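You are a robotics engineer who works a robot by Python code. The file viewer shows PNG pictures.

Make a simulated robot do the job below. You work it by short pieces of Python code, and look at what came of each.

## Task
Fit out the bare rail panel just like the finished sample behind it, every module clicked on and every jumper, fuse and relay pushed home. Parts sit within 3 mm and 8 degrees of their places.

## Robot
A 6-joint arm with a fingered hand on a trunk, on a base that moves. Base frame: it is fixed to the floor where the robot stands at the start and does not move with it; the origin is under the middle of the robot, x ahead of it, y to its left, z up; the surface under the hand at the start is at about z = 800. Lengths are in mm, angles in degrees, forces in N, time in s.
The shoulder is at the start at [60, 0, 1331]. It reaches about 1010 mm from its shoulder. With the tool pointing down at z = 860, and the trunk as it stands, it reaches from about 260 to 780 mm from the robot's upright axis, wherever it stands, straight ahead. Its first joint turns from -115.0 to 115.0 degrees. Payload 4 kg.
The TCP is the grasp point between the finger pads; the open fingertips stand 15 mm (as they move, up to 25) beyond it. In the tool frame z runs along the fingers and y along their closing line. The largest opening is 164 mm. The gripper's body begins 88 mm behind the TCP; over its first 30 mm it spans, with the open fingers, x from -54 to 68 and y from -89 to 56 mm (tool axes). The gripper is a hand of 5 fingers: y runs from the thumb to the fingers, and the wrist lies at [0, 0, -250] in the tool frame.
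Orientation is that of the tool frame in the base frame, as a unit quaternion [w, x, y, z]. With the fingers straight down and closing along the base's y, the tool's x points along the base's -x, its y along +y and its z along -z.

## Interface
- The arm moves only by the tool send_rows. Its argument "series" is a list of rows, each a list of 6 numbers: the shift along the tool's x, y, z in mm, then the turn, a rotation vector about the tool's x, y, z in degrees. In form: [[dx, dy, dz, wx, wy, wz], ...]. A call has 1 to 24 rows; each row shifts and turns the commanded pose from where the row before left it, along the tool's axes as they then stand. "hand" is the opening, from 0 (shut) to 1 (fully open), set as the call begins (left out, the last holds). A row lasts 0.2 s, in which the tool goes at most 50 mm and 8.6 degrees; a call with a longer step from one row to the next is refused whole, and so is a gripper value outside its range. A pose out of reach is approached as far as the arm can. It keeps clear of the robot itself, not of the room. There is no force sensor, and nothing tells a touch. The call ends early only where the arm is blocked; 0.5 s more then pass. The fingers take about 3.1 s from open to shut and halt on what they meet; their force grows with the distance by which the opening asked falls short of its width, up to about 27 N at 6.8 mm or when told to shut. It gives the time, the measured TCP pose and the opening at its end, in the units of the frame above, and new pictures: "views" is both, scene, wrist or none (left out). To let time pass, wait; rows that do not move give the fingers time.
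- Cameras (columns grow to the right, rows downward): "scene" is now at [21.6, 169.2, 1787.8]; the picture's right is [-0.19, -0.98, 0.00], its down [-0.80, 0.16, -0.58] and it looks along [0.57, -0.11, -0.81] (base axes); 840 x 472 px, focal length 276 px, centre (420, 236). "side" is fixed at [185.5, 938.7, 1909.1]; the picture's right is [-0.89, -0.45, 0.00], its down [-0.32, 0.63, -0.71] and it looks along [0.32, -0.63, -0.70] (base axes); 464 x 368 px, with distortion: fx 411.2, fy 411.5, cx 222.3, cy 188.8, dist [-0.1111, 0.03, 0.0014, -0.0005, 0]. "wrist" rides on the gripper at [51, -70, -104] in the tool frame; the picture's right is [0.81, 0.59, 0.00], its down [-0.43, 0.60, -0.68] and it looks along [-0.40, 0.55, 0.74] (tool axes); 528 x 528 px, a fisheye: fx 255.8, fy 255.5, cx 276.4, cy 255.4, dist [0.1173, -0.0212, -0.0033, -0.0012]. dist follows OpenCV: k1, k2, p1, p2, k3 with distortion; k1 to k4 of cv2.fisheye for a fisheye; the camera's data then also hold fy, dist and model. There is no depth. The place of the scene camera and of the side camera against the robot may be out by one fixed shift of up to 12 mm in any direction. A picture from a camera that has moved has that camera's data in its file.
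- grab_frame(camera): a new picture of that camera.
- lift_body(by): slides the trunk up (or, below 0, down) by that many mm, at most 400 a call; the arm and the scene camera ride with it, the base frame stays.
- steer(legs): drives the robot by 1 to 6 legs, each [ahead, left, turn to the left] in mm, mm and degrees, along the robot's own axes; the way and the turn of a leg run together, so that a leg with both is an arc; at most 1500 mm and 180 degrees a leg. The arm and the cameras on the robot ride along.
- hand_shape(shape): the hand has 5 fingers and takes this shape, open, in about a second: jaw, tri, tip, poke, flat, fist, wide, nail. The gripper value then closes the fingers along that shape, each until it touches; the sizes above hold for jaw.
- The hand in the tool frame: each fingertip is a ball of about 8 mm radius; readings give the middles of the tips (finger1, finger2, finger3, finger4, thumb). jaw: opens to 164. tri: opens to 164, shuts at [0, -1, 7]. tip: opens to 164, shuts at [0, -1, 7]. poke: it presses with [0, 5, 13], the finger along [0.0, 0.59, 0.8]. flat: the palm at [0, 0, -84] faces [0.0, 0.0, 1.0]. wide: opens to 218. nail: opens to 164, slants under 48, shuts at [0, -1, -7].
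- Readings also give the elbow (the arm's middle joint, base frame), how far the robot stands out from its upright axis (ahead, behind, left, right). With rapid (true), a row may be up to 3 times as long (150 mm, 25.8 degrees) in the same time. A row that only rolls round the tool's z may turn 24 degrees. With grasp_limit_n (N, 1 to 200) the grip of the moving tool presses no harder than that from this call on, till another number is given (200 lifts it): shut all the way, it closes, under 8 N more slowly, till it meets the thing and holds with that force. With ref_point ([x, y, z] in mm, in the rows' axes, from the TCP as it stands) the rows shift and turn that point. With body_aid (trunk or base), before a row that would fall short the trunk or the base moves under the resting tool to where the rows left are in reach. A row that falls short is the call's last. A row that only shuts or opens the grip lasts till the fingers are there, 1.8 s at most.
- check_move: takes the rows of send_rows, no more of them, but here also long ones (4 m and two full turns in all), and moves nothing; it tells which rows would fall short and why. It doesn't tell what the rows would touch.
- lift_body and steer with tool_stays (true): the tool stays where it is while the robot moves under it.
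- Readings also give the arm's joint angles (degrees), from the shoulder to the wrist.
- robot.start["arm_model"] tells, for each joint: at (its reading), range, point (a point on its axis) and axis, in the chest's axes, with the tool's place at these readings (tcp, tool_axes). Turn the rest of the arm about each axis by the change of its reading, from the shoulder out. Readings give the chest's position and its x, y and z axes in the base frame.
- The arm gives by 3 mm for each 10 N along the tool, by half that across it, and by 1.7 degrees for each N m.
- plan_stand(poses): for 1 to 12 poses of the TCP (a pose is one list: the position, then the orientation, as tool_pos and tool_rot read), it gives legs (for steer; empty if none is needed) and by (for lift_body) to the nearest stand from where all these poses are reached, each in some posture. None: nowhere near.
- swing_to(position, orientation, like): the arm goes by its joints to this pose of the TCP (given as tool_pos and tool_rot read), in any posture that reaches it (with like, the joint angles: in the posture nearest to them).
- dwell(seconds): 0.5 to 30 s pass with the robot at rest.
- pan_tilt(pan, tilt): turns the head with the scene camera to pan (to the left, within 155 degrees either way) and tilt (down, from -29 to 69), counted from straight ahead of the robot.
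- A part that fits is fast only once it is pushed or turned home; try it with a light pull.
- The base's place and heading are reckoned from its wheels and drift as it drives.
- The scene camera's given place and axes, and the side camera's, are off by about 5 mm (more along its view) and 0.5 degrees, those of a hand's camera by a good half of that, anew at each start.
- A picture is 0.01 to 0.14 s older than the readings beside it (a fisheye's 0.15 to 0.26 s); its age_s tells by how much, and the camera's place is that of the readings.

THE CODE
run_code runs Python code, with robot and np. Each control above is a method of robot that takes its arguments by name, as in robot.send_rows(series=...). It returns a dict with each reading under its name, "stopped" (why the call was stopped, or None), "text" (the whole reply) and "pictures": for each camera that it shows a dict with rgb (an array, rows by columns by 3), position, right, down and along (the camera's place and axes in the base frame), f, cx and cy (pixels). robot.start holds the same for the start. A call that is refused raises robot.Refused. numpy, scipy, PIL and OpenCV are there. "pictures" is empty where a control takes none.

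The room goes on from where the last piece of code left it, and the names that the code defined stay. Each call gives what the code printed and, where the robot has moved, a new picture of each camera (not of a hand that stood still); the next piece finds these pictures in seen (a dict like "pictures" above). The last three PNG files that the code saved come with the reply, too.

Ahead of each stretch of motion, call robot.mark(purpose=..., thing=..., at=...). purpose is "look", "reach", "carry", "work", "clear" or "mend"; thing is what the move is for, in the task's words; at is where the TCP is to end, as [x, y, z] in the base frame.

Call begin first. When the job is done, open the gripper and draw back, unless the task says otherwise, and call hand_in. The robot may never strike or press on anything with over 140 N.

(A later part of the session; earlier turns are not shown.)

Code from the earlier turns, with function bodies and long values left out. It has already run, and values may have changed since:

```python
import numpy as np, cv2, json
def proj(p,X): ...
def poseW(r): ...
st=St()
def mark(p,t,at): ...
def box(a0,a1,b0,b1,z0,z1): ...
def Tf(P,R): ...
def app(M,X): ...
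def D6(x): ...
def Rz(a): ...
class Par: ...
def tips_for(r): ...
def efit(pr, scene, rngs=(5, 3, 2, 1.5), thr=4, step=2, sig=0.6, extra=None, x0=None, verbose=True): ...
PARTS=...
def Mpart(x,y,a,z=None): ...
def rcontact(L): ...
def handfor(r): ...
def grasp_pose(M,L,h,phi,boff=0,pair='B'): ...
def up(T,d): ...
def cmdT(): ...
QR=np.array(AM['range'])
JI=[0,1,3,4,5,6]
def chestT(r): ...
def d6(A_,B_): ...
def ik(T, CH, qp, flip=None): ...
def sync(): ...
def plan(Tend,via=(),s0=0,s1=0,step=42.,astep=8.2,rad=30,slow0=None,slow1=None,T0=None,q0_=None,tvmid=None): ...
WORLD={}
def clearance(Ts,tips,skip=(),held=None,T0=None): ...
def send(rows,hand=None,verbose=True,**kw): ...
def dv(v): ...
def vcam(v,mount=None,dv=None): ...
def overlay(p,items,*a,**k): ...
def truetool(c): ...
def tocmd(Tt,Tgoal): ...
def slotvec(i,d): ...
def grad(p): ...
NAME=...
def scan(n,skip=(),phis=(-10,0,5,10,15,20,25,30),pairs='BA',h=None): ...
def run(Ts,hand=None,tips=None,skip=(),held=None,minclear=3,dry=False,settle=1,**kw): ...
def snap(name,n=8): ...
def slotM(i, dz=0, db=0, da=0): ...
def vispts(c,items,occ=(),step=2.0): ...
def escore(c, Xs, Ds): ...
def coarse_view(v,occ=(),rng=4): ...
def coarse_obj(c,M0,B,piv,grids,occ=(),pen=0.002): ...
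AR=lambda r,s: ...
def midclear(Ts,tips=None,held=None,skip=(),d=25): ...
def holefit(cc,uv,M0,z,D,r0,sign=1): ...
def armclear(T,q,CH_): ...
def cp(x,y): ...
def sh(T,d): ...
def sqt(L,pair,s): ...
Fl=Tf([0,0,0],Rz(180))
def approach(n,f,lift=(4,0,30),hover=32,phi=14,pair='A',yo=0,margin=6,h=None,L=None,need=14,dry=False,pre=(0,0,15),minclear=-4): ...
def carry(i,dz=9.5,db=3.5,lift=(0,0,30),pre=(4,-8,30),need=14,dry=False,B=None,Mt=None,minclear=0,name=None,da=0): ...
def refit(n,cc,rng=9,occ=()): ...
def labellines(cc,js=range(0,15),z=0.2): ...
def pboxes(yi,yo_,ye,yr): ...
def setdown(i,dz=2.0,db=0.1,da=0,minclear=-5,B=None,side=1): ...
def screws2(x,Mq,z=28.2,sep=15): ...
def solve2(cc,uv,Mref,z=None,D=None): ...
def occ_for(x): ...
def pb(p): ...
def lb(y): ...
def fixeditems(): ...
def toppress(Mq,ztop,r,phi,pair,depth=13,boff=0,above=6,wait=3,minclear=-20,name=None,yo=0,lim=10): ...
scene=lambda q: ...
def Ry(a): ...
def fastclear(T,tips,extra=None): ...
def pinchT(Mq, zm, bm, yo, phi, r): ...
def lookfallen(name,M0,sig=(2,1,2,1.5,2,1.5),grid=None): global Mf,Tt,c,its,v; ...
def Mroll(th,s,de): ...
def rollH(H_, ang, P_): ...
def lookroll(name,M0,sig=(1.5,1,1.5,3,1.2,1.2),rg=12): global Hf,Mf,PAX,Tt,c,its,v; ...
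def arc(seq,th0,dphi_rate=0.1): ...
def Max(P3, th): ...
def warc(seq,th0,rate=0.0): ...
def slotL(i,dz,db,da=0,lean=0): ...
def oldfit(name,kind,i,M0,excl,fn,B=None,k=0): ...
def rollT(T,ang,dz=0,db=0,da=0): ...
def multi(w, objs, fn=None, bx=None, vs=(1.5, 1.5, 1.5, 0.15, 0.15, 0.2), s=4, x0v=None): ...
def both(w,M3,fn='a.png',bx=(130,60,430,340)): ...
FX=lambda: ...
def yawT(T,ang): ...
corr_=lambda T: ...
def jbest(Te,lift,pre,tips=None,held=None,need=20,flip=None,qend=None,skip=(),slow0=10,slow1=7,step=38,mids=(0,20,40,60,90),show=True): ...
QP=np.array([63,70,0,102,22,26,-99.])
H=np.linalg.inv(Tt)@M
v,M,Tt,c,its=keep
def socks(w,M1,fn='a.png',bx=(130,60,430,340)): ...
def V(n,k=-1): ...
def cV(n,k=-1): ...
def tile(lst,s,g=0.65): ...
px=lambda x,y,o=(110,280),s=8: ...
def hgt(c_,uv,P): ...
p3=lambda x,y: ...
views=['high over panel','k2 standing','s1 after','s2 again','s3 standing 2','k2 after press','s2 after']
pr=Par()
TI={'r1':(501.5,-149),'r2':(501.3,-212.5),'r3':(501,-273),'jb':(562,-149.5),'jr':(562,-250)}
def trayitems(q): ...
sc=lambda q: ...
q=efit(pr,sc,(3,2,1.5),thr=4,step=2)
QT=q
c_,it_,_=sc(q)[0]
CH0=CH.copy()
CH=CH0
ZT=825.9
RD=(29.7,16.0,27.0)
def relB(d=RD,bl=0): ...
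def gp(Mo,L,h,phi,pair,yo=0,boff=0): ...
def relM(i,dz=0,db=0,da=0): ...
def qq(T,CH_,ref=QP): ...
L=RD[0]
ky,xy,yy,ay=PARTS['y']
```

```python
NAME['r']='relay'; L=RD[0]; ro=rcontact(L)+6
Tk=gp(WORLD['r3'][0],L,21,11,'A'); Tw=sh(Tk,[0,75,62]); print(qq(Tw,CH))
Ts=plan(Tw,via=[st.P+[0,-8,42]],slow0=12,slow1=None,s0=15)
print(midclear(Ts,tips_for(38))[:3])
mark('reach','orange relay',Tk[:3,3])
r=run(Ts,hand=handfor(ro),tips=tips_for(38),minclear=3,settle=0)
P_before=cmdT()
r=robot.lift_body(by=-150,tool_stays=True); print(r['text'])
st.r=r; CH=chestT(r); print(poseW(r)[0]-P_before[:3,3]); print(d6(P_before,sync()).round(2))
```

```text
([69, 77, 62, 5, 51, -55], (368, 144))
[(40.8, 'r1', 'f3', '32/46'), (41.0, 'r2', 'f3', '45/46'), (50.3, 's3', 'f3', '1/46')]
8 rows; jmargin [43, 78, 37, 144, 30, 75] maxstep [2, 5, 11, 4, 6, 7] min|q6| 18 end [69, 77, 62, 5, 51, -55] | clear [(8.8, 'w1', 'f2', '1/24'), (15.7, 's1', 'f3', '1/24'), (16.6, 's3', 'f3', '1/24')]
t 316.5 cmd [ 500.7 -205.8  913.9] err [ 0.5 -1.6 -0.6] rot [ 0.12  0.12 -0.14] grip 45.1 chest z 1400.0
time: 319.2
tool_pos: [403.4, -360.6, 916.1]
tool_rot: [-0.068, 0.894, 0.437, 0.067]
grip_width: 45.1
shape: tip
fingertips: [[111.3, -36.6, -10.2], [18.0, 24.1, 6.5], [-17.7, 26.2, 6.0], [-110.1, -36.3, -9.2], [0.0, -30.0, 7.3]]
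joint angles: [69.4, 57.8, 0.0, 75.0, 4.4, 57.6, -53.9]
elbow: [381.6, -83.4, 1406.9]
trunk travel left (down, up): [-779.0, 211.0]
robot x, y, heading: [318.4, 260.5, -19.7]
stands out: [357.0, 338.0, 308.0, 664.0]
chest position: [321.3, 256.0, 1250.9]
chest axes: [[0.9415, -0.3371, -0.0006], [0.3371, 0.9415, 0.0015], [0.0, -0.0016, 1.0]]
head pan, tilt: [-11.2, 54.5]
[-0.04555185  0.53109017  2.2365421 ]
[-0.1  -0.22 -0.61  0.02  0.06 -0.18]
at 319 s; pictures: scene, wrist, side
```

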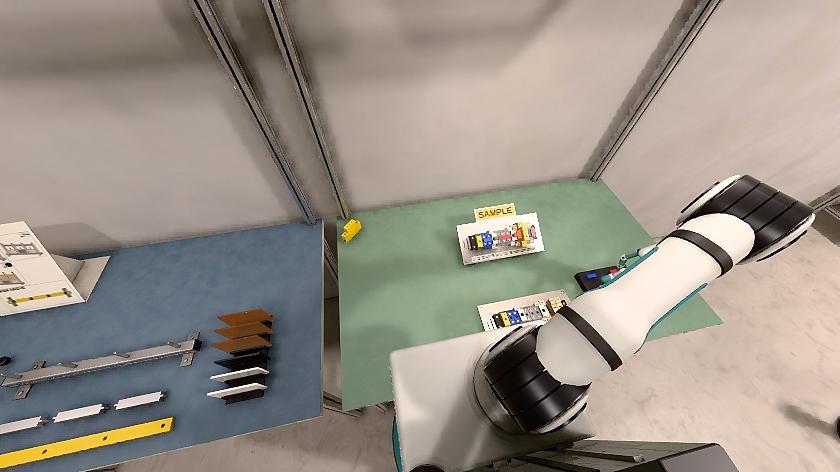

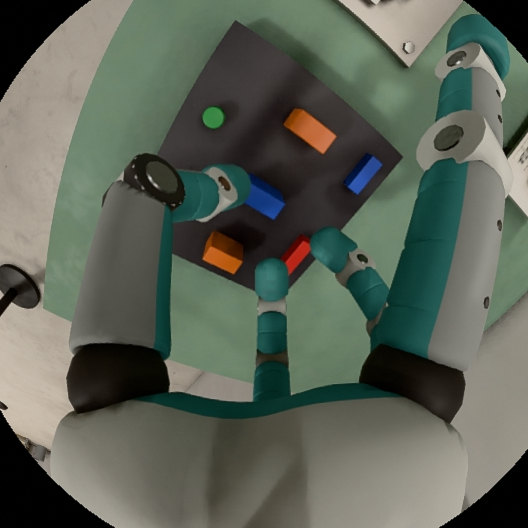

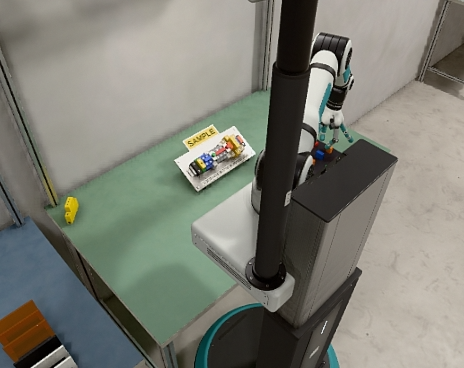

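```python
v=snap('tray'); dv(v); 
views=['tray','high over panel','k2 standing','s1 after','s2 again','s3 standing 2','k2 after press','s2 after']
pr=Par(); pr.add('tray',QT['tray'],3); pr.add('ty',-.4,1); pr.add('rd',QT['rd'],2); pr.add('jd',QT['jd'],2)
for k in TI: pr.add(k,[QT[k][0],QT[k][1],0],(3,3,2))
for n in views: pr.add(n,np.zeros(6),(.7,.7,.7,.12,.12,.12) if n!='tray' else (1.5,1.5,1.2,.15,.15,.2))
q=efit(pr,sc,(5,3,2,1.5),thr=4,step=2)
for k in ['tray','ty','rd','jd',*TI]: print(k,np.round(q[k],2),np.round(q['_sd'][k],2))
print(q['tray'].round(1),q[views[0]] if 0 else '')
```

```text
vs cmd: reading [ 0.99 -0.12 -1.48  0.22 -0.18  0.2 ] cam [-0.43 -1.7  -1.86  0.14 -0.15  0.19]
code11:30: RuntimeWarning: divide by zero encountered in scalar divide
  s=min(skip/L,0.25); t=np.linspace(s,1-s,n)[:,None]
code11:31: RuntimeWarning: invalid value encountered in divide
  X.append(p+(q-p)*t); D.append(np.repeat(((q-p)/L)[None],n,0))
fit n=56 median 0.42 px, inliers 0.61
tray [-0.   -0.01  0.    0.   -0.    0.  ] [1.5  1.5  1.2  0.15 0.15 0.2 ]
ty -0.4 1.0
rd [28.5  16.66 26.79] [1.43 1.6  1.95]
jd [32.74 51.02 13.55 12.91] [1.63 1.96 1.54 1.94]
r1 [ 4.9803e+02 -1.5314e+02 -1.8000e-01] [1.43 1.51 1.89]
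r2 [ 5.0175e+02 -2.1211e+02  2.0000e-02] [2.34 2.2  1.98]
r3 [ 5.0258e+02 -2.7025e+02  1.4000e-01] [1.8  1.86 1.92]
jb [ 5.6257e+02 -1.5395e+02  2.5000e-01] [1.41 1.52 1.84]
jr [ 5.5903e+02 -2.5440e+02 -4.3000e-01] [1.84 2.34 1.95]
[-0. -0.  0.  0. -0.  0.]
at 319 s; pictures: none, as the robot has not moved
```

```python
v['name']='over tray'; views[0]='over tray'
pr=Par(); pr.add('tray',QT['tray'],3); pr.add('ty',-.4,1); pr.add('rd',QT['rd'],2); pr.add('jd',QT['jd'],2)
for k in TI: pr.add(k,[QT[k][0],QT[k][1],0],(3,3,2))
for n in views: pr.add(n,np.zeros(6),(.7,.7,.7,.12,.12,.12) if n!='over tray' else (1.5,1.5,1.2,.15,.15,.2))
q=efit(pr,sc,(5,3,2,1.5),thr=4,step=2)
for k in ['tray','ty','rd','jd',*TI,'over tray']: print(k,np.round(q[k],2),np.round(q['_sd'][k],2))
QT=q; v['dv']=q['over tray']; c_,it_,_=sc(q)[0]; overlay(c_,it_,'a.png',4,bx=(140,10,420,300),gamma=0.7,both=False)
```

```text
fit n=1033 median 0.13 px, inliers 0.97
tray [ 415.84  585.97 -306.69 -116.45  825.96] [0.34 0.45 0.7  0.36 0.17]
ty -0.37 0.1
rd [29.94 15.43 27.28] [0.13 0.1  0.14]
jd [31.95 50.38 12.07 12.6 ] [0.21 1.21 0.14 0.19]
r1 [ 5.0159e+02 -1.5170e+02 -1.1000e-01] [0.36 0.41 0.31]
r2 [ 5.0123e+02 -2.1206e+02 -4.0000e-01] [0.37 0.5  0.47]
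r3 [ 5.0092e+02 -2.7234e+02  3.8000e-01] [0.38 0.61 0.41]
jb [ 5.6173e+02 -1.5199e+02 -1.1000e-01] [0.4  0.42 0.45]
jr [ 5.6112e+02 -2.5221e+02  6.0000e-02] [0.44 0.82 0.52]
over tray [-2.57 -0.95 -0.   -0.01 -0.16  0.07] [0.4  0.39 0.46 0.11 0.11 0.09]
at 319 s; pictures: a.png
```

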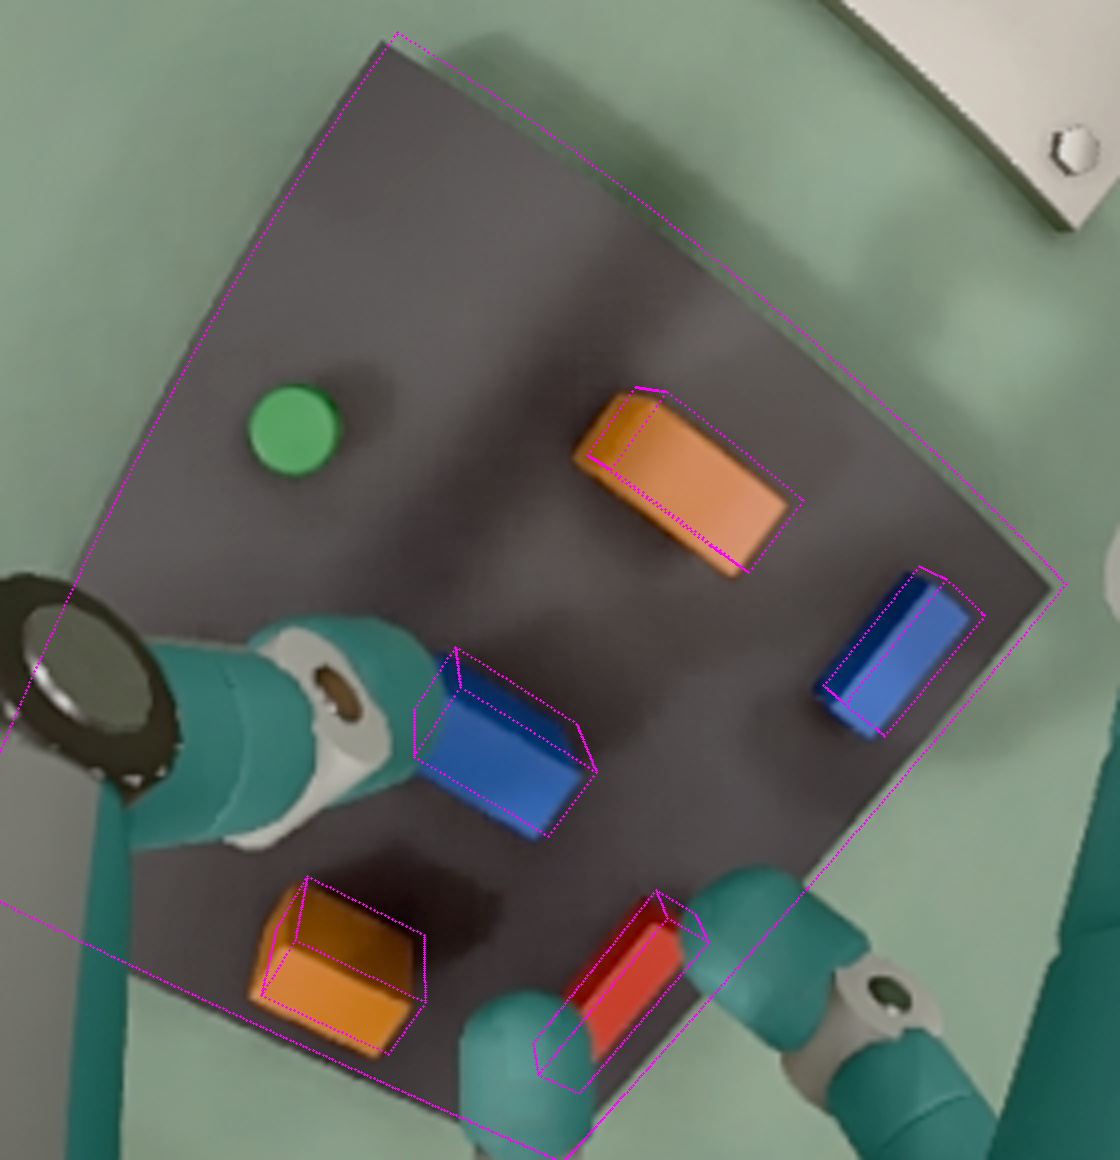

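```python
RD=(30.0,15.45,27.3); ZT=825.96; TYAW=-0.3
TRAYB=(Tf([501,-207,0],Rz(-0.37)),[box(415.84-501,585.97-501,-306.7+207,-116.45+207,800.4,ZT)]); WORLD['tray']=TRAYB
for k in('r1','r2','r3'): WORLD[k]=(Tf([QT[k][0],QT[k][1],ZT],Rz(180+TYAW)),relB(RD))
WORLD['jb']=(Tf([561.7,-152,ZT],Rz(180+TYAW)),[box(-6.03,6.03,-16,16,0,12.6)]); WORLD['jr']=(Tf([561.1,-252.1,ZT],Rz(180+TYAW)),[box(-6.03,6.03,-25,25,0,12.6)])
cc=vcam(v,dv=v['dv']); s_,e_=holefit(cc,np.array([140+294/4-.5,10+430/4-.5]),Tf([0,0,0],np.eye(3)),838.3,None,11,sign=-1); print('green top',s_,e_)
def trayfixed(excl=()): return [TRAYB]+[WORLD[k] for k in('r1','r2','r3','jb','jr') if k in WORLD and k not in excl]
def ploc(n,fn='a.png'):
    global v,c,M,Tt,its
    v=snap(n+' hover'); M0,Bn=WORLD[n]; vcam(v); grad(v); c=vcam(v); al=trayfixed((n,))+([(M0,Bn)] if n[0]!='f' else [])
    X,D=vispts(c,al,(),2.5); g=np.arange(-5,5.01,.5); G=np.stack(np.meshgrid(g,g,[-2,-1,0,1,2.]),-1).reshape(-1,3); s_=escore(c,X[None]-G[:,None],np.broadcast_to(D,(len(G),)+D.shape))-0.002*(G**2).sum(1)
    dv0=np.r_[v['Tf'][:3,:3].T@G[s_.argmax()],0,0,0]
    pr=Par(); pr.add('v',np.zeros(6),(2,2,1.5,.2,.2,.25)); pr.add('m',np.zeros(6),(.8,.8,.3,.5,.5,1))
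    sc=lambda q:[(vcam(v,dv=q['v']),([(M0@D6(q['m']),Bn)] if n[0]!='f' else [])+trayfixed((n,)),[])]
    q=efit(pr,sc,(2.5,2,1.5),thr=3,step=1.5,x0=np.r_[dv0,np.zeros(6)]); c,its,_=sc(q)[0]; v['dv']=q['v']; Tt=truetool(c); M=M0@D6(q['m'])
    print('dv',q['v'].round(2),'part',q['m'].round(2),'true-cmd',(Tt[:3,3]-st.P).round(2)); print('tips in part',app(np.linalg.inv(M)@Tt,v['tips']).round(1).tolist())
    u=proj(c,app(M,[[0,0,10.]]))[0]; bx=tuple(int(a) for a in np.clip(np.r_[u-70,u+70],0,528)); overlay(c,its,fn,5,bx=bx,gamma=0.7,both=True)
L=RD[0]; Tk=gp(WORLD['r3'][0],L,21,11,'A'); ro=rcontact(L)+6
Ts=plan(up(Tk,21),via=[Tk[:3,3]+[0,14,46]],slow1=9,step=36)
run(Ts,hand=handfor(ro),tips=tips_for(ro),minclear=2); ploc('r3')
```

```text
green top [ 441.02327969 -181.62442445    7.16540755] 0.056866604985629454
4 rows; jmargin [41, 80, 45, 160, 13, 117] maxstep [1, 6, 10, 0, 4, 1] min|q6| 58 end [71, 75, 47, 4, 68, -55] | clear [(12.4, 'r3', 'f2', '12/12'), (27.9, 'tray', 'f3', '12/12'), (31.1, 'jr', 'f2', '12/12')]
t 320.6 cmd [ 500.9 -280.9  872.9] err [-0.9 -0.3  0.9] rot [-0.04  0.26 -0.07] grip 45.1 chest z 1250.9
fit n=747 median 0.16 px, inliers 0.88
dv [-2.89 -0.96 -0.04  0.08 -0.16  0.04] part [ 0.08  0.08 -0.01 -0.22 -0.22  0.15] true-cmd [-2.06 -2.39 -0.03]
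tips in part [[2.1, -102.6, 78.5], [-26.4, 0.1, 42.3], [-17.2, 34.2, 36.5], [71.1, 104.0, 38.9], [30.7, 0.1, 41.5]]
at 321 s; pictures: scene, wrist, side, a.png
```

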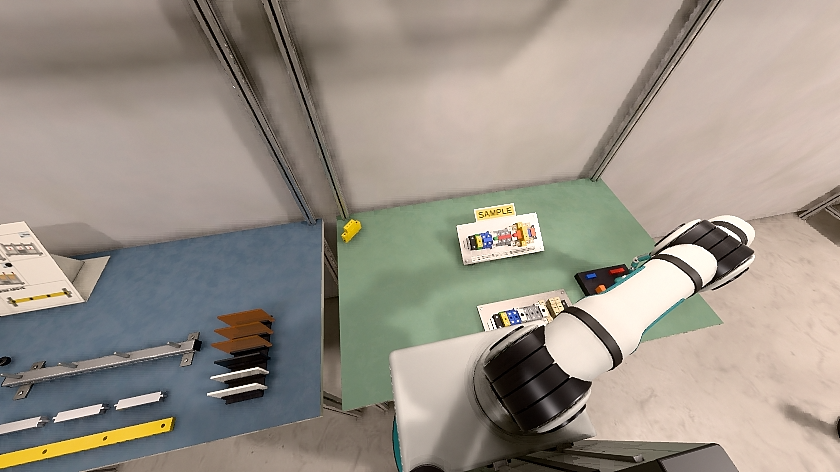

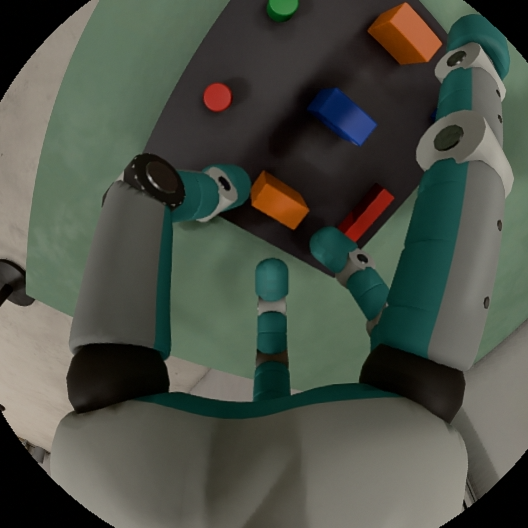

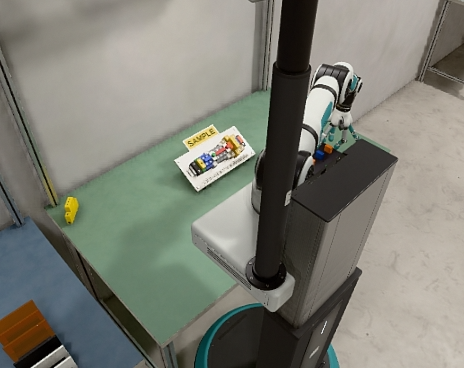

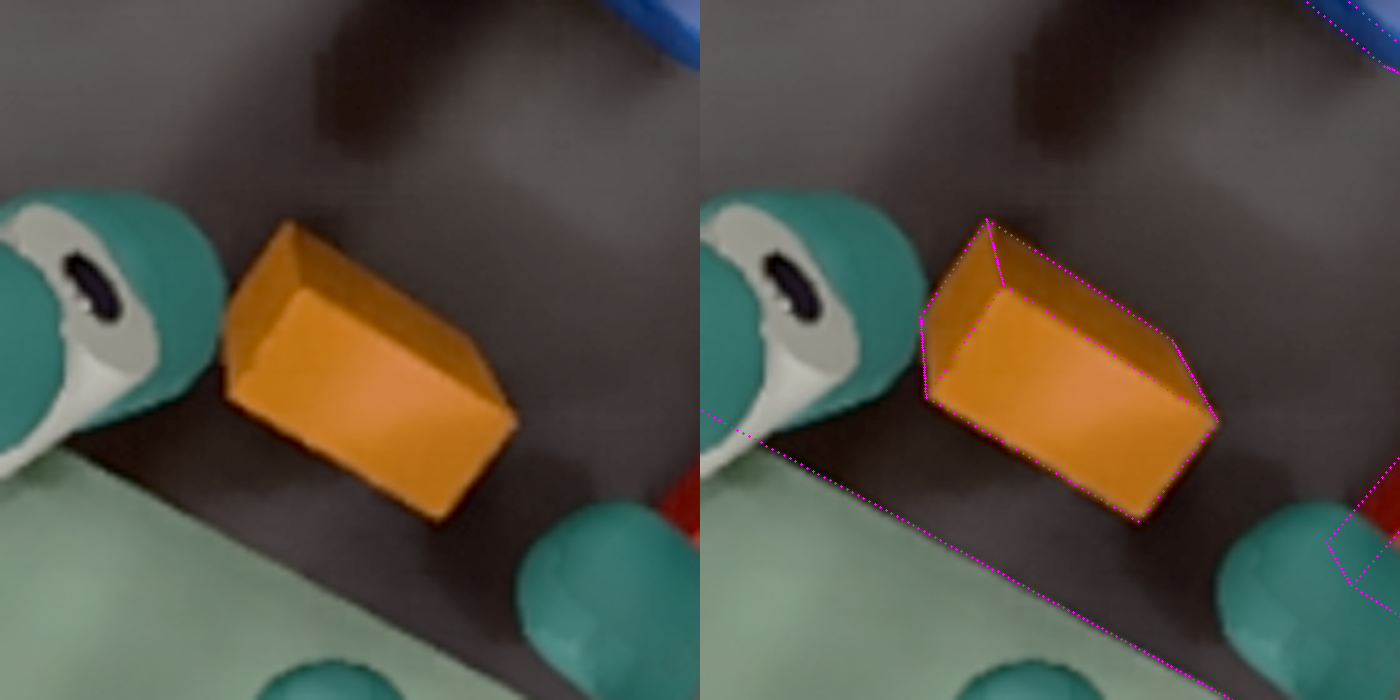

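```python
def pgrab(Tg,hand,lim,minclear=-0.5,tips=None):
    Tc=tocmd(Tt,Tg); dd=d6(cmdT(),Tc); print('to grasp',np.round(dd,1)); assert np.abs(dd[3:]).max()<15
    hgt=st.P[2]-Tc[2,3]
    run(plan(Tc,via=[Tc[:3,3]+[0,0,hgt*0.6]],step=14,slow1=5,s1=hgt*0.4),minclear=minclear,settle=0,tips=tips)
    r=send([[0]*6]*3,hand=hand,grasp_limit_n=lim,verbose=False); print('grip',r['grip_width'],r['fingertips'])
def pheld(name,Bn,H0,piv,excl,fn='b.png',hs=(2,2,1.5,3,2,3),grid=None):
    global v,c,H,Tt,its
    v=snap(name); vcam(v); grad(v); c=vcam(v,dv=st.dvl); off=Tf([0,0,piv],np.eye(3)); offi=np.linalg.inv(off)
    _,g=coarse_obj(c,truetool(c)@H0,Bn,np.array([0,0,piv]),grid or [AR(3,.5),AR(3,.5),AR(2,1),[0],[0],AR(4,2)])
    pr=Par(); pr.add('v',st.dvl,(1.5,1.5,1.5,.15,.15,.2)); pr.add('h',np.zeros(6),hs); Hq=lambda q:H0@off@D6(q['h'])@offi
    def sc(q):
        c=vcam(v,dv=q['v']); return [(c,[(truetool(c)@Hq(q),Bn)]+trayfixed(excl),[])]
    q=efit(pr,sc,(3,2,1.5),thr=2.5,step=1.5,x0=np.r_[st.dvl,g]); c,its,_=sc(q)[0]; v['dv']=q['v']; H=Hq(q); Tt=truetool(c)
    print('dh',q['h'].round(2),'true-cmd',(Tt[:3,3]-st.P).round(2),'tips in part',app(np.linalg.inv(H),v['tips']).round(1).tolist())
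    u=proj(c,app(Tt@H,[[0,0,5.]]))[0]; bx=tuple(int(a) for a in np.clip(np.r_[u-60,u+60],0,528)); overlay(c,its,fn,6,bx=bx,gamma=0.7,both=True)
st.dvl=v['dv']; Tg=gp(M@Tf([0.8,0,0],np.eye(3)),L,22.5,11,'A'); H0=np.linalg.inv(Tg)@M; Mtray=M.copy()
pgrab(Tg,handfor(rcontact(L)-4),4)
v=snap('r3 gripped',6)
mark('carry','orange relay',(relM(10)@np.linalg.inv(H0))[:3,3]); T0=cmdT(); WORLD.pop('r3')
r=run([up(T0,z) for z in(4,10,18,28)],minclear=-3); print(r['fingertips'])
pheld('r3 lifted',relB(RD),H0,22,('r3',))
print('vs tray',d6(Mtray,Tt@H).round(2))
```

```text
to grasp [-1.   1.8 19.6  0.1  0.4 -0.2]
2 rows; jmargin [41, 77, 43, 160, 13, 117] maxstep [0, 2, 1, 0, 0, 0] min|q6| 68 end [71, 78, 45, 4, 68, -55] | clear [(4.2, 'r3', 'th', '6/6'), (8.5, 'tray', 'f3', '6/6'), (17.7, 'jr', 'f2', '6/6')]
t 321.5 cmd [ 502.3 -278.6  853.4] err [-0.5  0.7  0.8] rot [0.09 0.19 0.29] grip 45.1 chest z 1250.9
grip 29.3 [[102.2, -32.5, -0.9], [13.2, 18.7, 5.5], [-11.9, 16.3, 4.8], [-103.5, -33.8, -2.7], [0.3, -21.7, 5.9]]
4 rows; jmargin [41, 78, 43, 160, 12, 117] maxstep [0, 1, 1, 0, 0, 0] min|q6| 68 end [71, 74, 48, 4, 69, -55] | clear [(12.9, 'tray', 'f3', '1/12'), (19.6, 'r1', 'f1', '1/12'), (24.1, 'jr', 'f2', '1/12')]
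t 324.1 cmd [ 502.3 -278.6  881.4] err [-0.5  1.2 -0.7] rot [0.09 0.19 0.29] grip 29.3 chest z 1250.9
[[104.5, -33.5, -3.2], [14.0, 18.5, 6.5], [-11.9, 16.3, 4.8], [-102.2, -33.2, -1.7], [0.3, -21.7, 5.9]]
fit n=675 median 0.17 px, inliers 0.87
dh [-1.7   1.41 -0.4  -0.16 -1.37 -0.93] true-cmd [-2.42 -2.78 -2.27] tips in part [[4.4, -100.0, 51.6], [-19.4, -1.8, 23.4], [-9.7, 22.2, 20.3], [63.9, 93.9, 11.6], [23.1, -0.4, 22.8]]
vs tray [-0.78  1.53 25.39 -0.2  -1.35 -0.64]
at 324 s; pictures: scene, wrist, side, b.png
```

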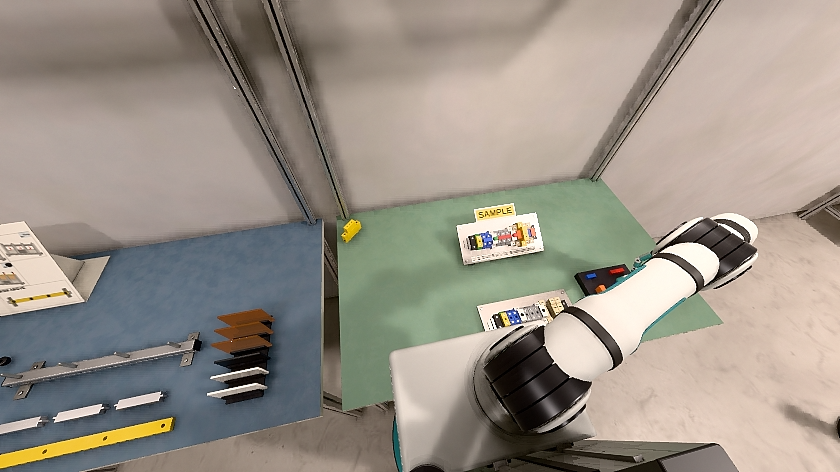

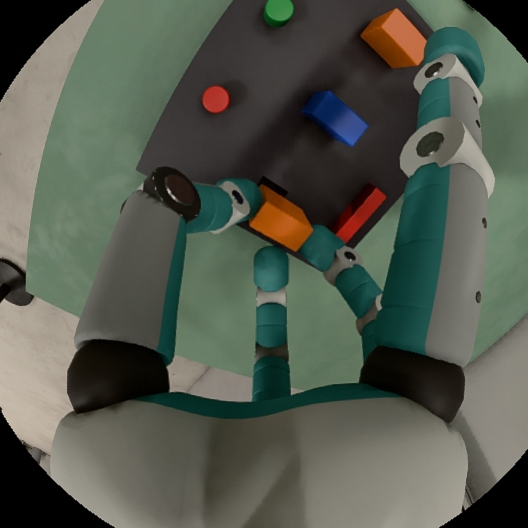

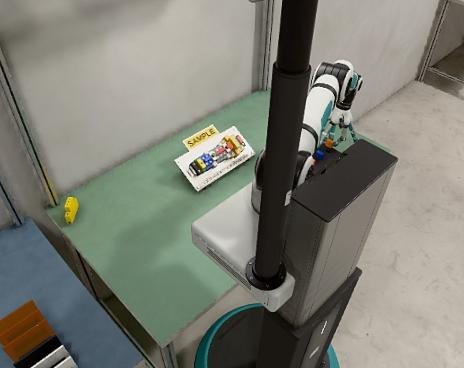

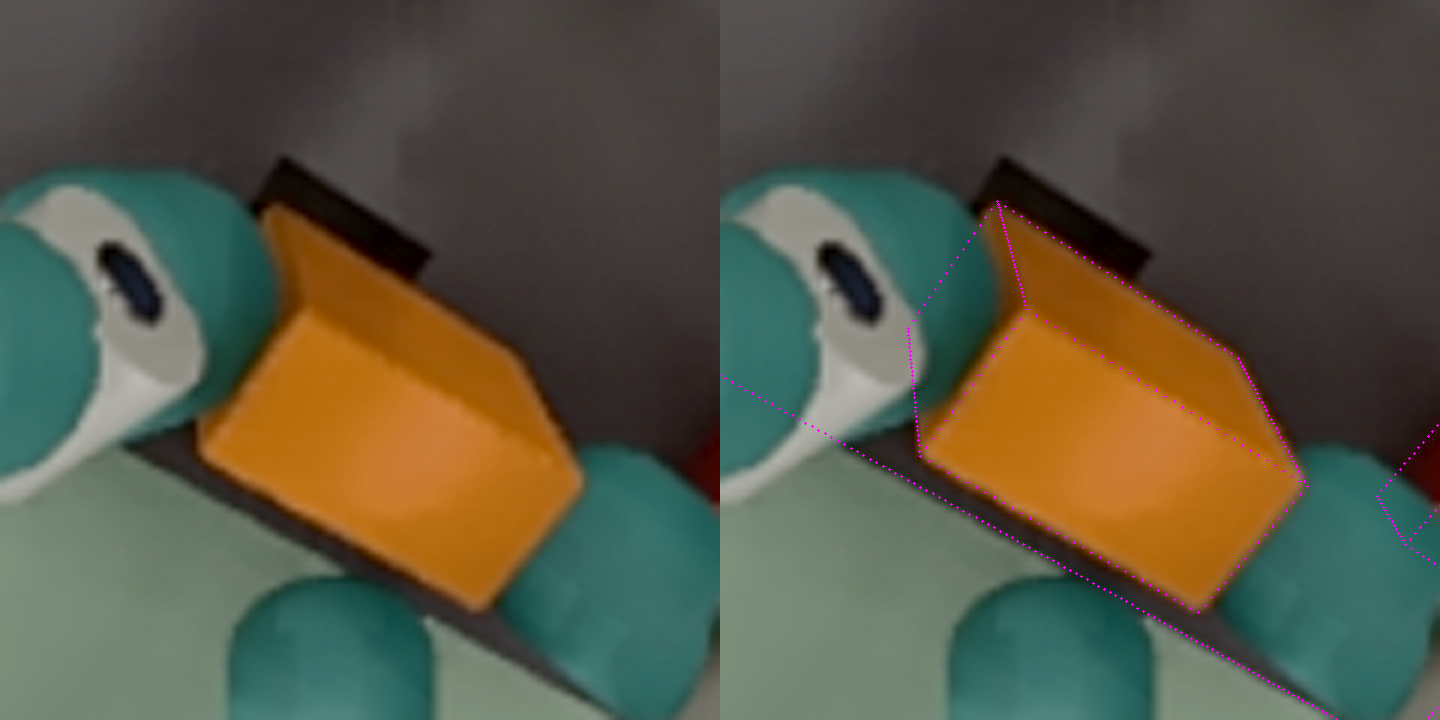

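```python
Br=relB(RD); Brb=relB(RD,12); Hi=np.linalg.inv(H); st.obj='r3'
CORR=np.array([2.6,0.6,0.0])
Te=sh(relM(10,dz=17,db=3.5)@Hi,CORR)
Ts=plan(Te,via=[st.P+[0,12,26],Te[:3,3]+[0,-16,22]],slow0=14,slow1=7,step=38,s1=20)
print(midclear(Ts,None,(H,Brb))[:3])
r=run(Ts,held=(H,Brb),minclear=1); print(r['fingertips'])
def plook(name,Mt,Bn,piv,hs=(1,1,1,2,1.5,1.5),fn='a.png',contact=False,grid=None,half=60,s=6):
    global v,c,H,Tt,its
    if name: v=snap(name); v['contact']=contact
    c=vcam(v); H0=H; dv0=coarse_view(v,[(truetool(c)@H0,Bn)]); c=vcam(v,dv=dv0); off=Tf([0,0,piv],np.eye(3)); offi=np.linalg.inv(off); g=np.zeros(6)
    if grid: _,g=coarse_obj(c,truetool(c)@H0,Bn,np.array([0,0,piv]),grid,occ=fixeditems()[2:])
    pr=Par(); pr.add('v',np.zeros(6),(1.5,1.5,1.5,.15,.15,.2)); pr.add('h',np.zeros(6),hs); Hq=lambda q:H0@off@D6(q['h'])@offi
    def sc(q):
        c=vcam(v,dv=q['v']); return [(c,[(truetool(c)@Hq(q),Bn)]+fixeditems(),[])]
    q=efit(pr,sc,(2.5,2,1.5),thr=2.0,step=1.5,x0=np.r_[dv0,g]); c,its,_=sc(q)[0]; v['dv']=q['v']; H=Hq(q); Tt=truetool(c)
    print('dv',q['v'].round(2),'dh',q['h'].round(2),'sd',q['_sd']['h'].round(2)); print('VS PLACE',d6(Mt,Tt@H).round(2),'true-cmd',(Tt[:3,3]-st.P).round(2),'tips in part',app(np.linalg.inv(H),v['tips']).round(1).tolist())
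    u=proj(c,app(Tt@H,[[0,0,5.]]))[0]; bx=tuple(int(a) for a in np.clip(np.r_[u-half,u+half],0,528)); overlay(c,its,fn,s,bx=bx,gamma=0.7,both=True)
plook('r3 over',relM(10),Br,22)
```

```text
[(13.3, 'r1', 'held', '27/73'), (13.7, 'r2', 'held', '12/73'), (21.7, 's1', 'held', '73/73')]
12 rows; jmargin [41, 53, 20, 149, 13, 114] maxstep [2, 7, 12, 2, 5, 1] min|q6| 25 end [60, 37, 127, 15, 25, -58] | clear [(4.8, 'w1', 'held', '36/36'), (5.0, 's2', 'held', '36/36'), (13.3, 'r1', 'held', '13/36')]
t 327.0 cmd [472.7  55.7 883. ] err [-0.7 -0.4  0.6] rot [-0.03  0.07 -0.04] grip 29.3 chest z 1252.3
[[104.5, -33.5, -3.2], [14.0, 18.5, 6.5], [-11.9, 16.3, 4.8], [-102.2, -33.2, -1.7], [0.3, -21.7, 5.9]]
fit n=2114 median 0.25 px, inliers 0.87
dv [ 0.06 -1.99 -0.92  0.23 -0.25 -0.  ] dh [-0.18  0.03 -0.63 -0.34  0.17  0.48] sd [0.2  0.16 0.47 0.26 0.52 0.24]
VS PLACE [-0.28  2.58 17.64 -0.09 -0.15  0.46] true-cmd [-2.4   0.33  1.32] tips in part [[3.7, -100.2, 51.6], [-19.2, -1.7, 24.0], [-9.4, 22.2, 21.0], [64.9, 93.4, 13.0], [23.3, -0.7, 23.5]]
at 327 s; pictures: scene, wrist, side, a.png
```

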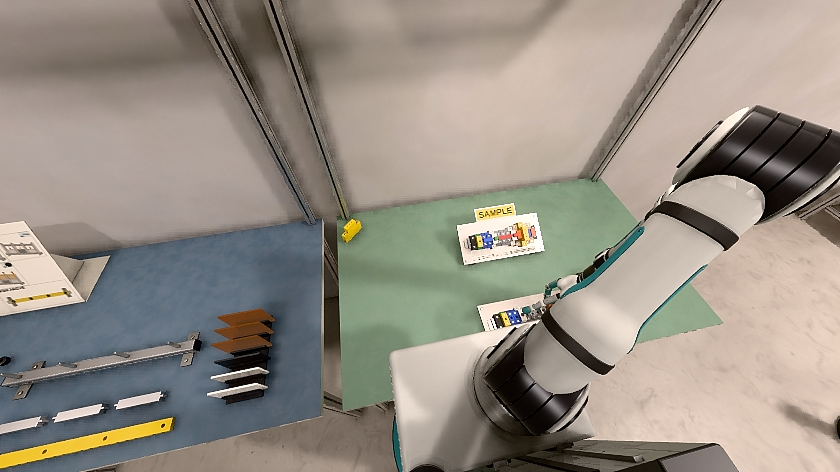

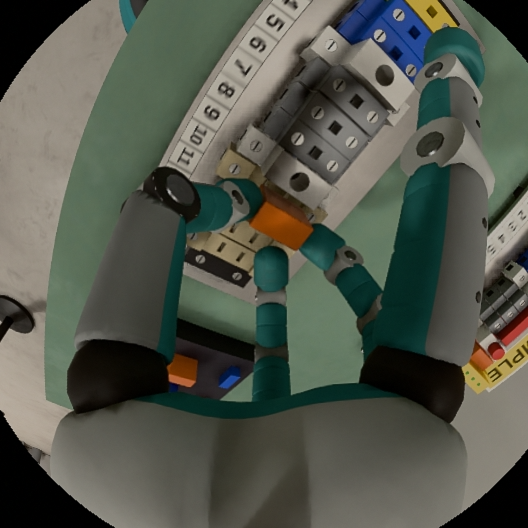

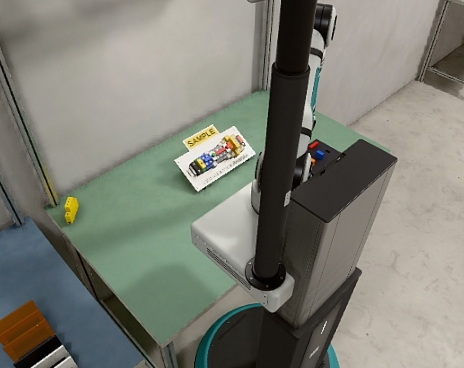

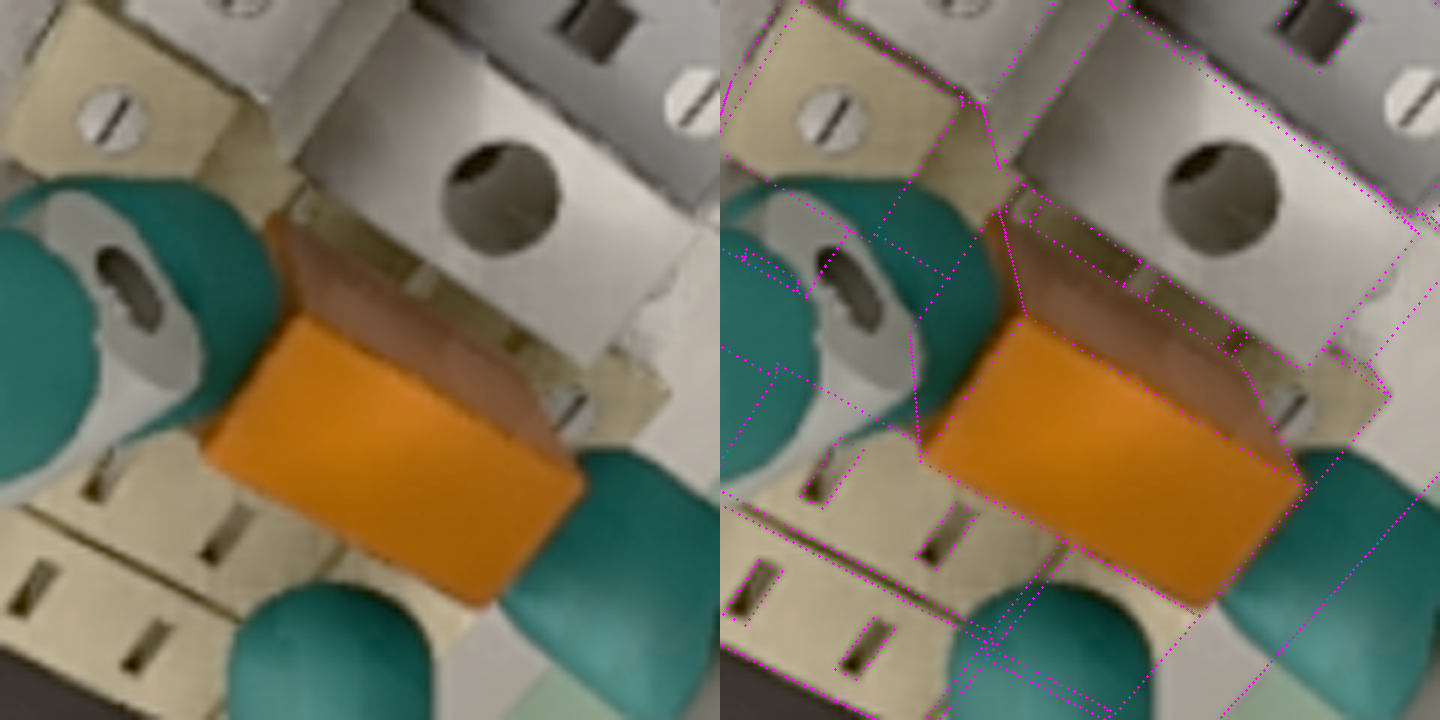

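```python
Hi=np.linalg.inv(H)
run([tocmd(Tt,relM(10,dz=z,db=b,da=a)@Hi) for z,b,a in((14.5,0.8,0),(12,0.1,0.1),(10.5,0,0.1))],held=(H,Br),minclear=0)
plook('r3 low',relM(10),Br,22,hs=(.5,.5,.7,1.5,1,1))
```

```text
3 rows; jmargin [52, 56, 19, 148, 57, 114] maxstep [0, 0, 0, 1, 1, 0] min|q6| 24 end [60, 38, 127, 16, 24, -58] | clear [(2.1, 'w1', 'held', '9/9'), (6.2, 's2', 'held', '9/9'), (19.8, 'g3', 'held', '9/9')]
t 328.1 cmd [472.3  58.4 875.9] err [0.5 0.  0. ] rot [-0.01  0.17  0.06] grip 29.4 chest z 1252.3
fit n=1950 median 0.28 px, inliers 0.88
dv [-1.56 -1.74 -1.16 -0.11 -0.04 -0.13] dh [-0.01 -0.14 -0.05 -0.85 -0.27  0.12] sd [0.19 0.15 0.42 0.53 0.51 0.29]
VS PLACE [-0.34  0.58  9.89 -1.04  0.01  0.21] true-cmd [-2.04 -0.85  0.71] tips in part [[3.6, -100.5, 50.2], [-19.2, -1.6, 24.1], [-9.3, 22.4, 21.5], [65.1, 93.5, 14.1], [23.3, -0.6, 23.5]]
at 328 s; pictures: scene, wrist, side, a.png
```

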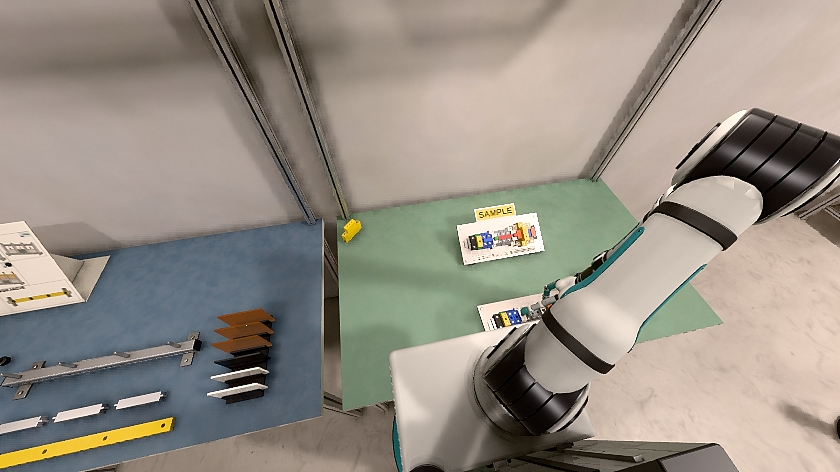

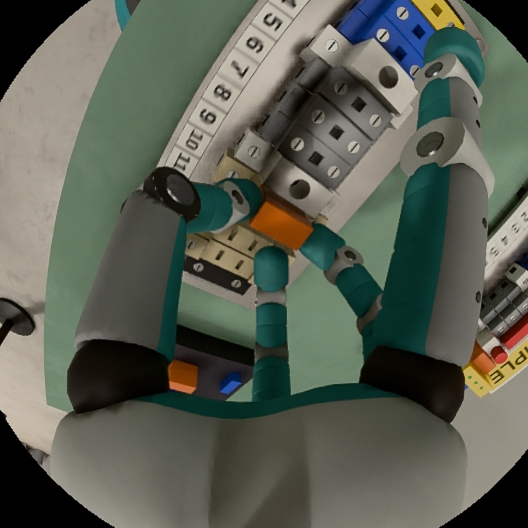

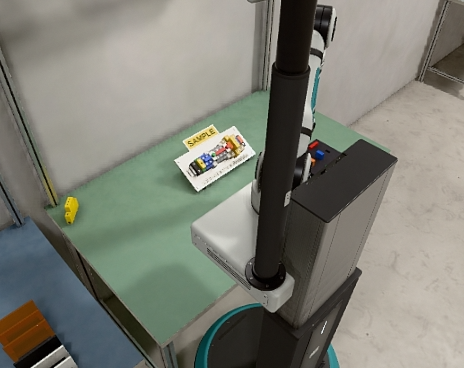

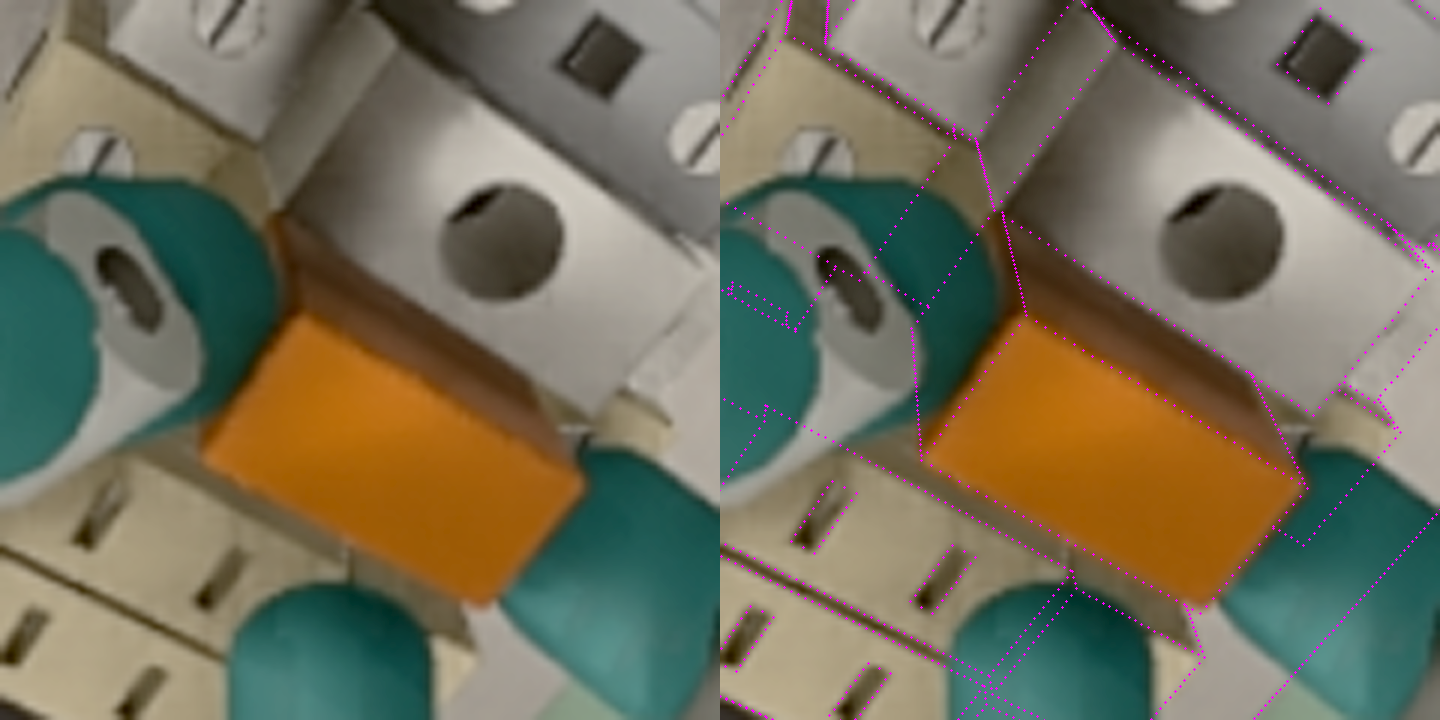

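```python
T0=cmdT(); mark('work','orange relay',(relM(10)@np.linalg.inv(H))[:3,3])
run([sh(T0,slotvec(10,d)) for d in([0.6,-0.5,-0.8],[0.6,-0.5,-3.0],[0.6,-0.5,-5.2],[0.6,-0.5,-7.4])],held=(H,Br),minclear=-3)
plook('r3 in',relM(10),Br,22,hs=(1,1,2,1.5,1.5,1),contact=True,grid=[AR(1.5,.5),AR(1.5,.5),AR(4,1),[0],[0],[0]])
```

```text
4 rows; jmargin [52, 56, 20, 147, 57, 113] maxstep [0, 0, 0, 0, 0, 0] min|q6| 23 end [60, 40, 127, 17, 23, -59] | clear [(0.8, 'w1', 'f2', '12/12'), (1.6, 's2', 'held', '12/12'), (13.6, 's1', 'f3', '12/12')]
t 329.2 cmd [471.7  58.9 868.5] err [-0.8  0.2 -1. ] rot [ 0.07  0.11 -0.1 ] grip 28.9 chest z 1252.3
fit n=1979 median 0.30 px, inliers 0.86
dv [-1.11 -1.55 -2.3  -0.1  -0.05 -0.15] dh [0.39 0.19 0.08 1.15 1.18 0.58] sd [0.27 0.24 0.61 0.55 0.64 0.36]
VS PLACE [0.57 0.59 3.9  0.07 1.24 0.71] true-cmd [-2.44 -0.74  2.04] tips in part [[1.6, -100.1, 52.2], [-20.2, -0.2, 23.9], [-9.5, 22.3, 20.8], [65.8, 92.5, 13.5], [22.8, -1.0, 23.9]]
at 329 s; pictures: scene, wrist, side, a.png
```

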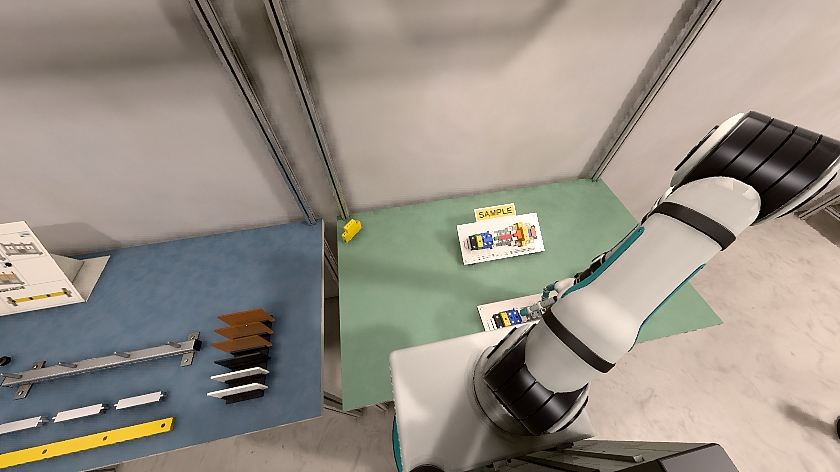

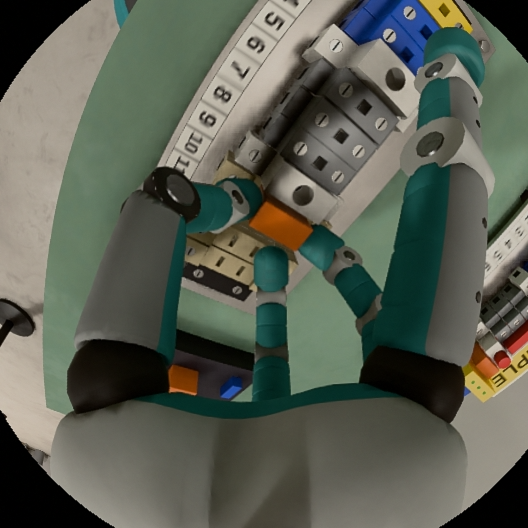

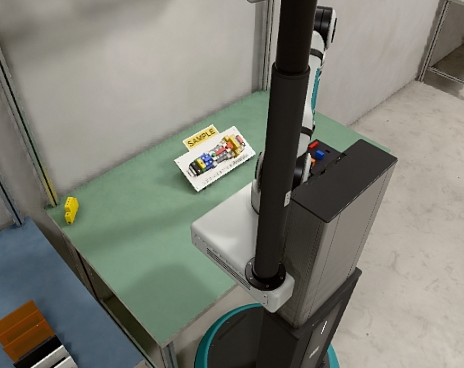

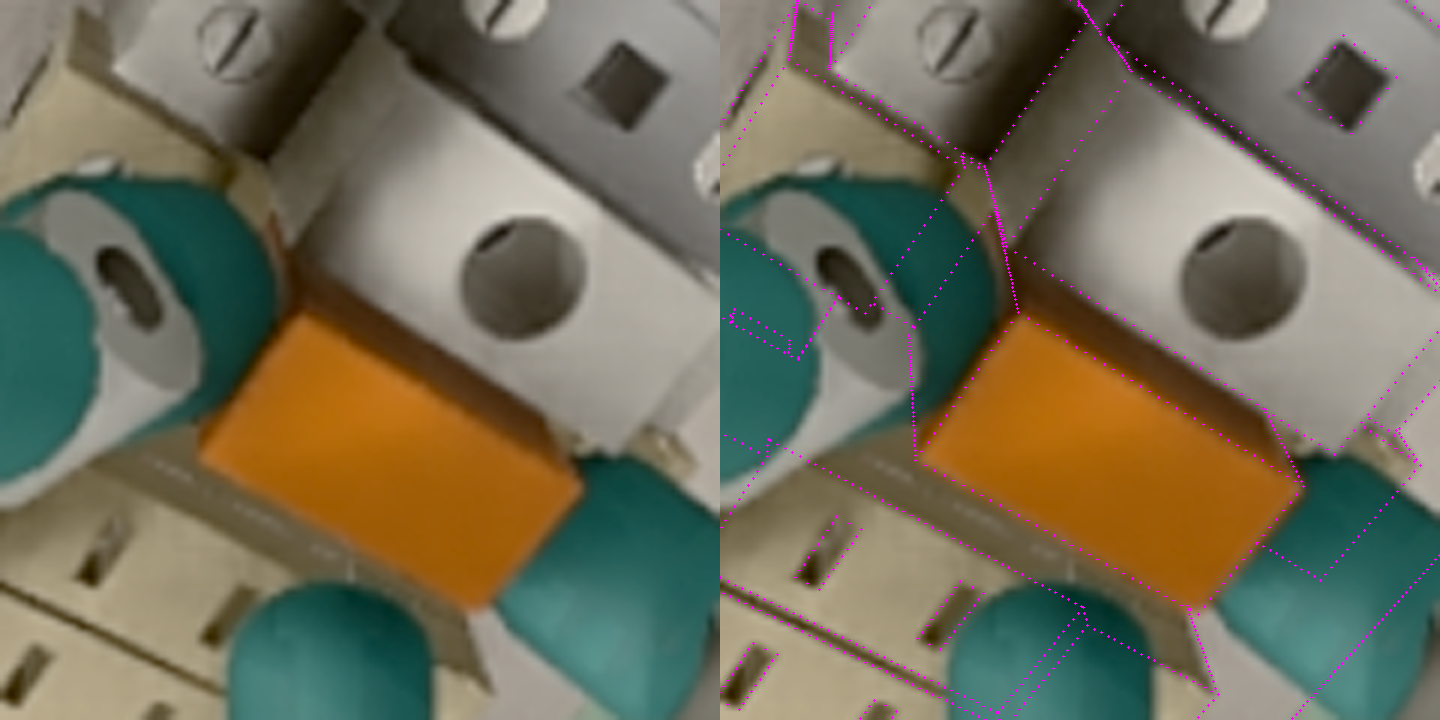

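```python
T0=cmdT()
r=run([up(T0,-z) for z in(0.5,2.5,5,8,11)],minclear=-20,hand=handfor(rcontact(L)-4.5),grasp_limit_n=14); print(r['fingertips'])
plook('r3 pushed',relM(10),Br,22,hs=(1,1,3,1.5,1.5,1),contact=True,grid=[AR(2,.5),AR(2,.5),AR(8,1),[0],[0],[0]])
print('top',app(np.linalg.inv(relM(10))@Tt@H,[0,0,27.3]).round(2))
```

```text
5 rows; jmargin [52, 58, 20, 146, 58, 112] maxstep [0, 1, 0, 0, 0, 0] min|q6| 22 end [60, 41, 126, 18, 22, -60] | clear [(0.9, 'w1', 'f2', '14/15'), (2.4, 's2', 'th', '15/15'), (4.9, 's1', 'f3', '15/15')]
t 330.9 cmd [471.7  58.9 857.5] err [ 0.  -0.7  6.1] rot [0.24 0.1  0.06] grip 28.3 chest z 1252.0
[[99.7, -31.9, 0.5], [12.1, 20.2, 6.0], [-6.9, 8.2, 1.6], [-89.7, -29.0, 5.4], [0.3, -17.9, 4.7]]
fit n=2023 median 0.30 px, inliers 0.86
dv [-1.52 -2.11 -0.54 -0.15 -0.08 -0.06] dh [-0.56  0.84  3.19  1.06  0.13 -0.11] sd [0.5  0.29 0.69 0.77 1.1  0.47]
VS PLACE [-0.35  1.49  0.16  1.07  1.44  0.6 ] true-cmd [-2.1  -0.43  6.09] tips in part [[2.3, -96.3, 46.2], [-20.1, -0.0, 20.5], [-2.8, 14.9, 21.8], [58.3, 79.8, 4.1], [19.8, -0.4, 21.7]]
top [ 0.34  0.98 27.45]
at 331 s; pictures: scene, wrist, side, a.png
```

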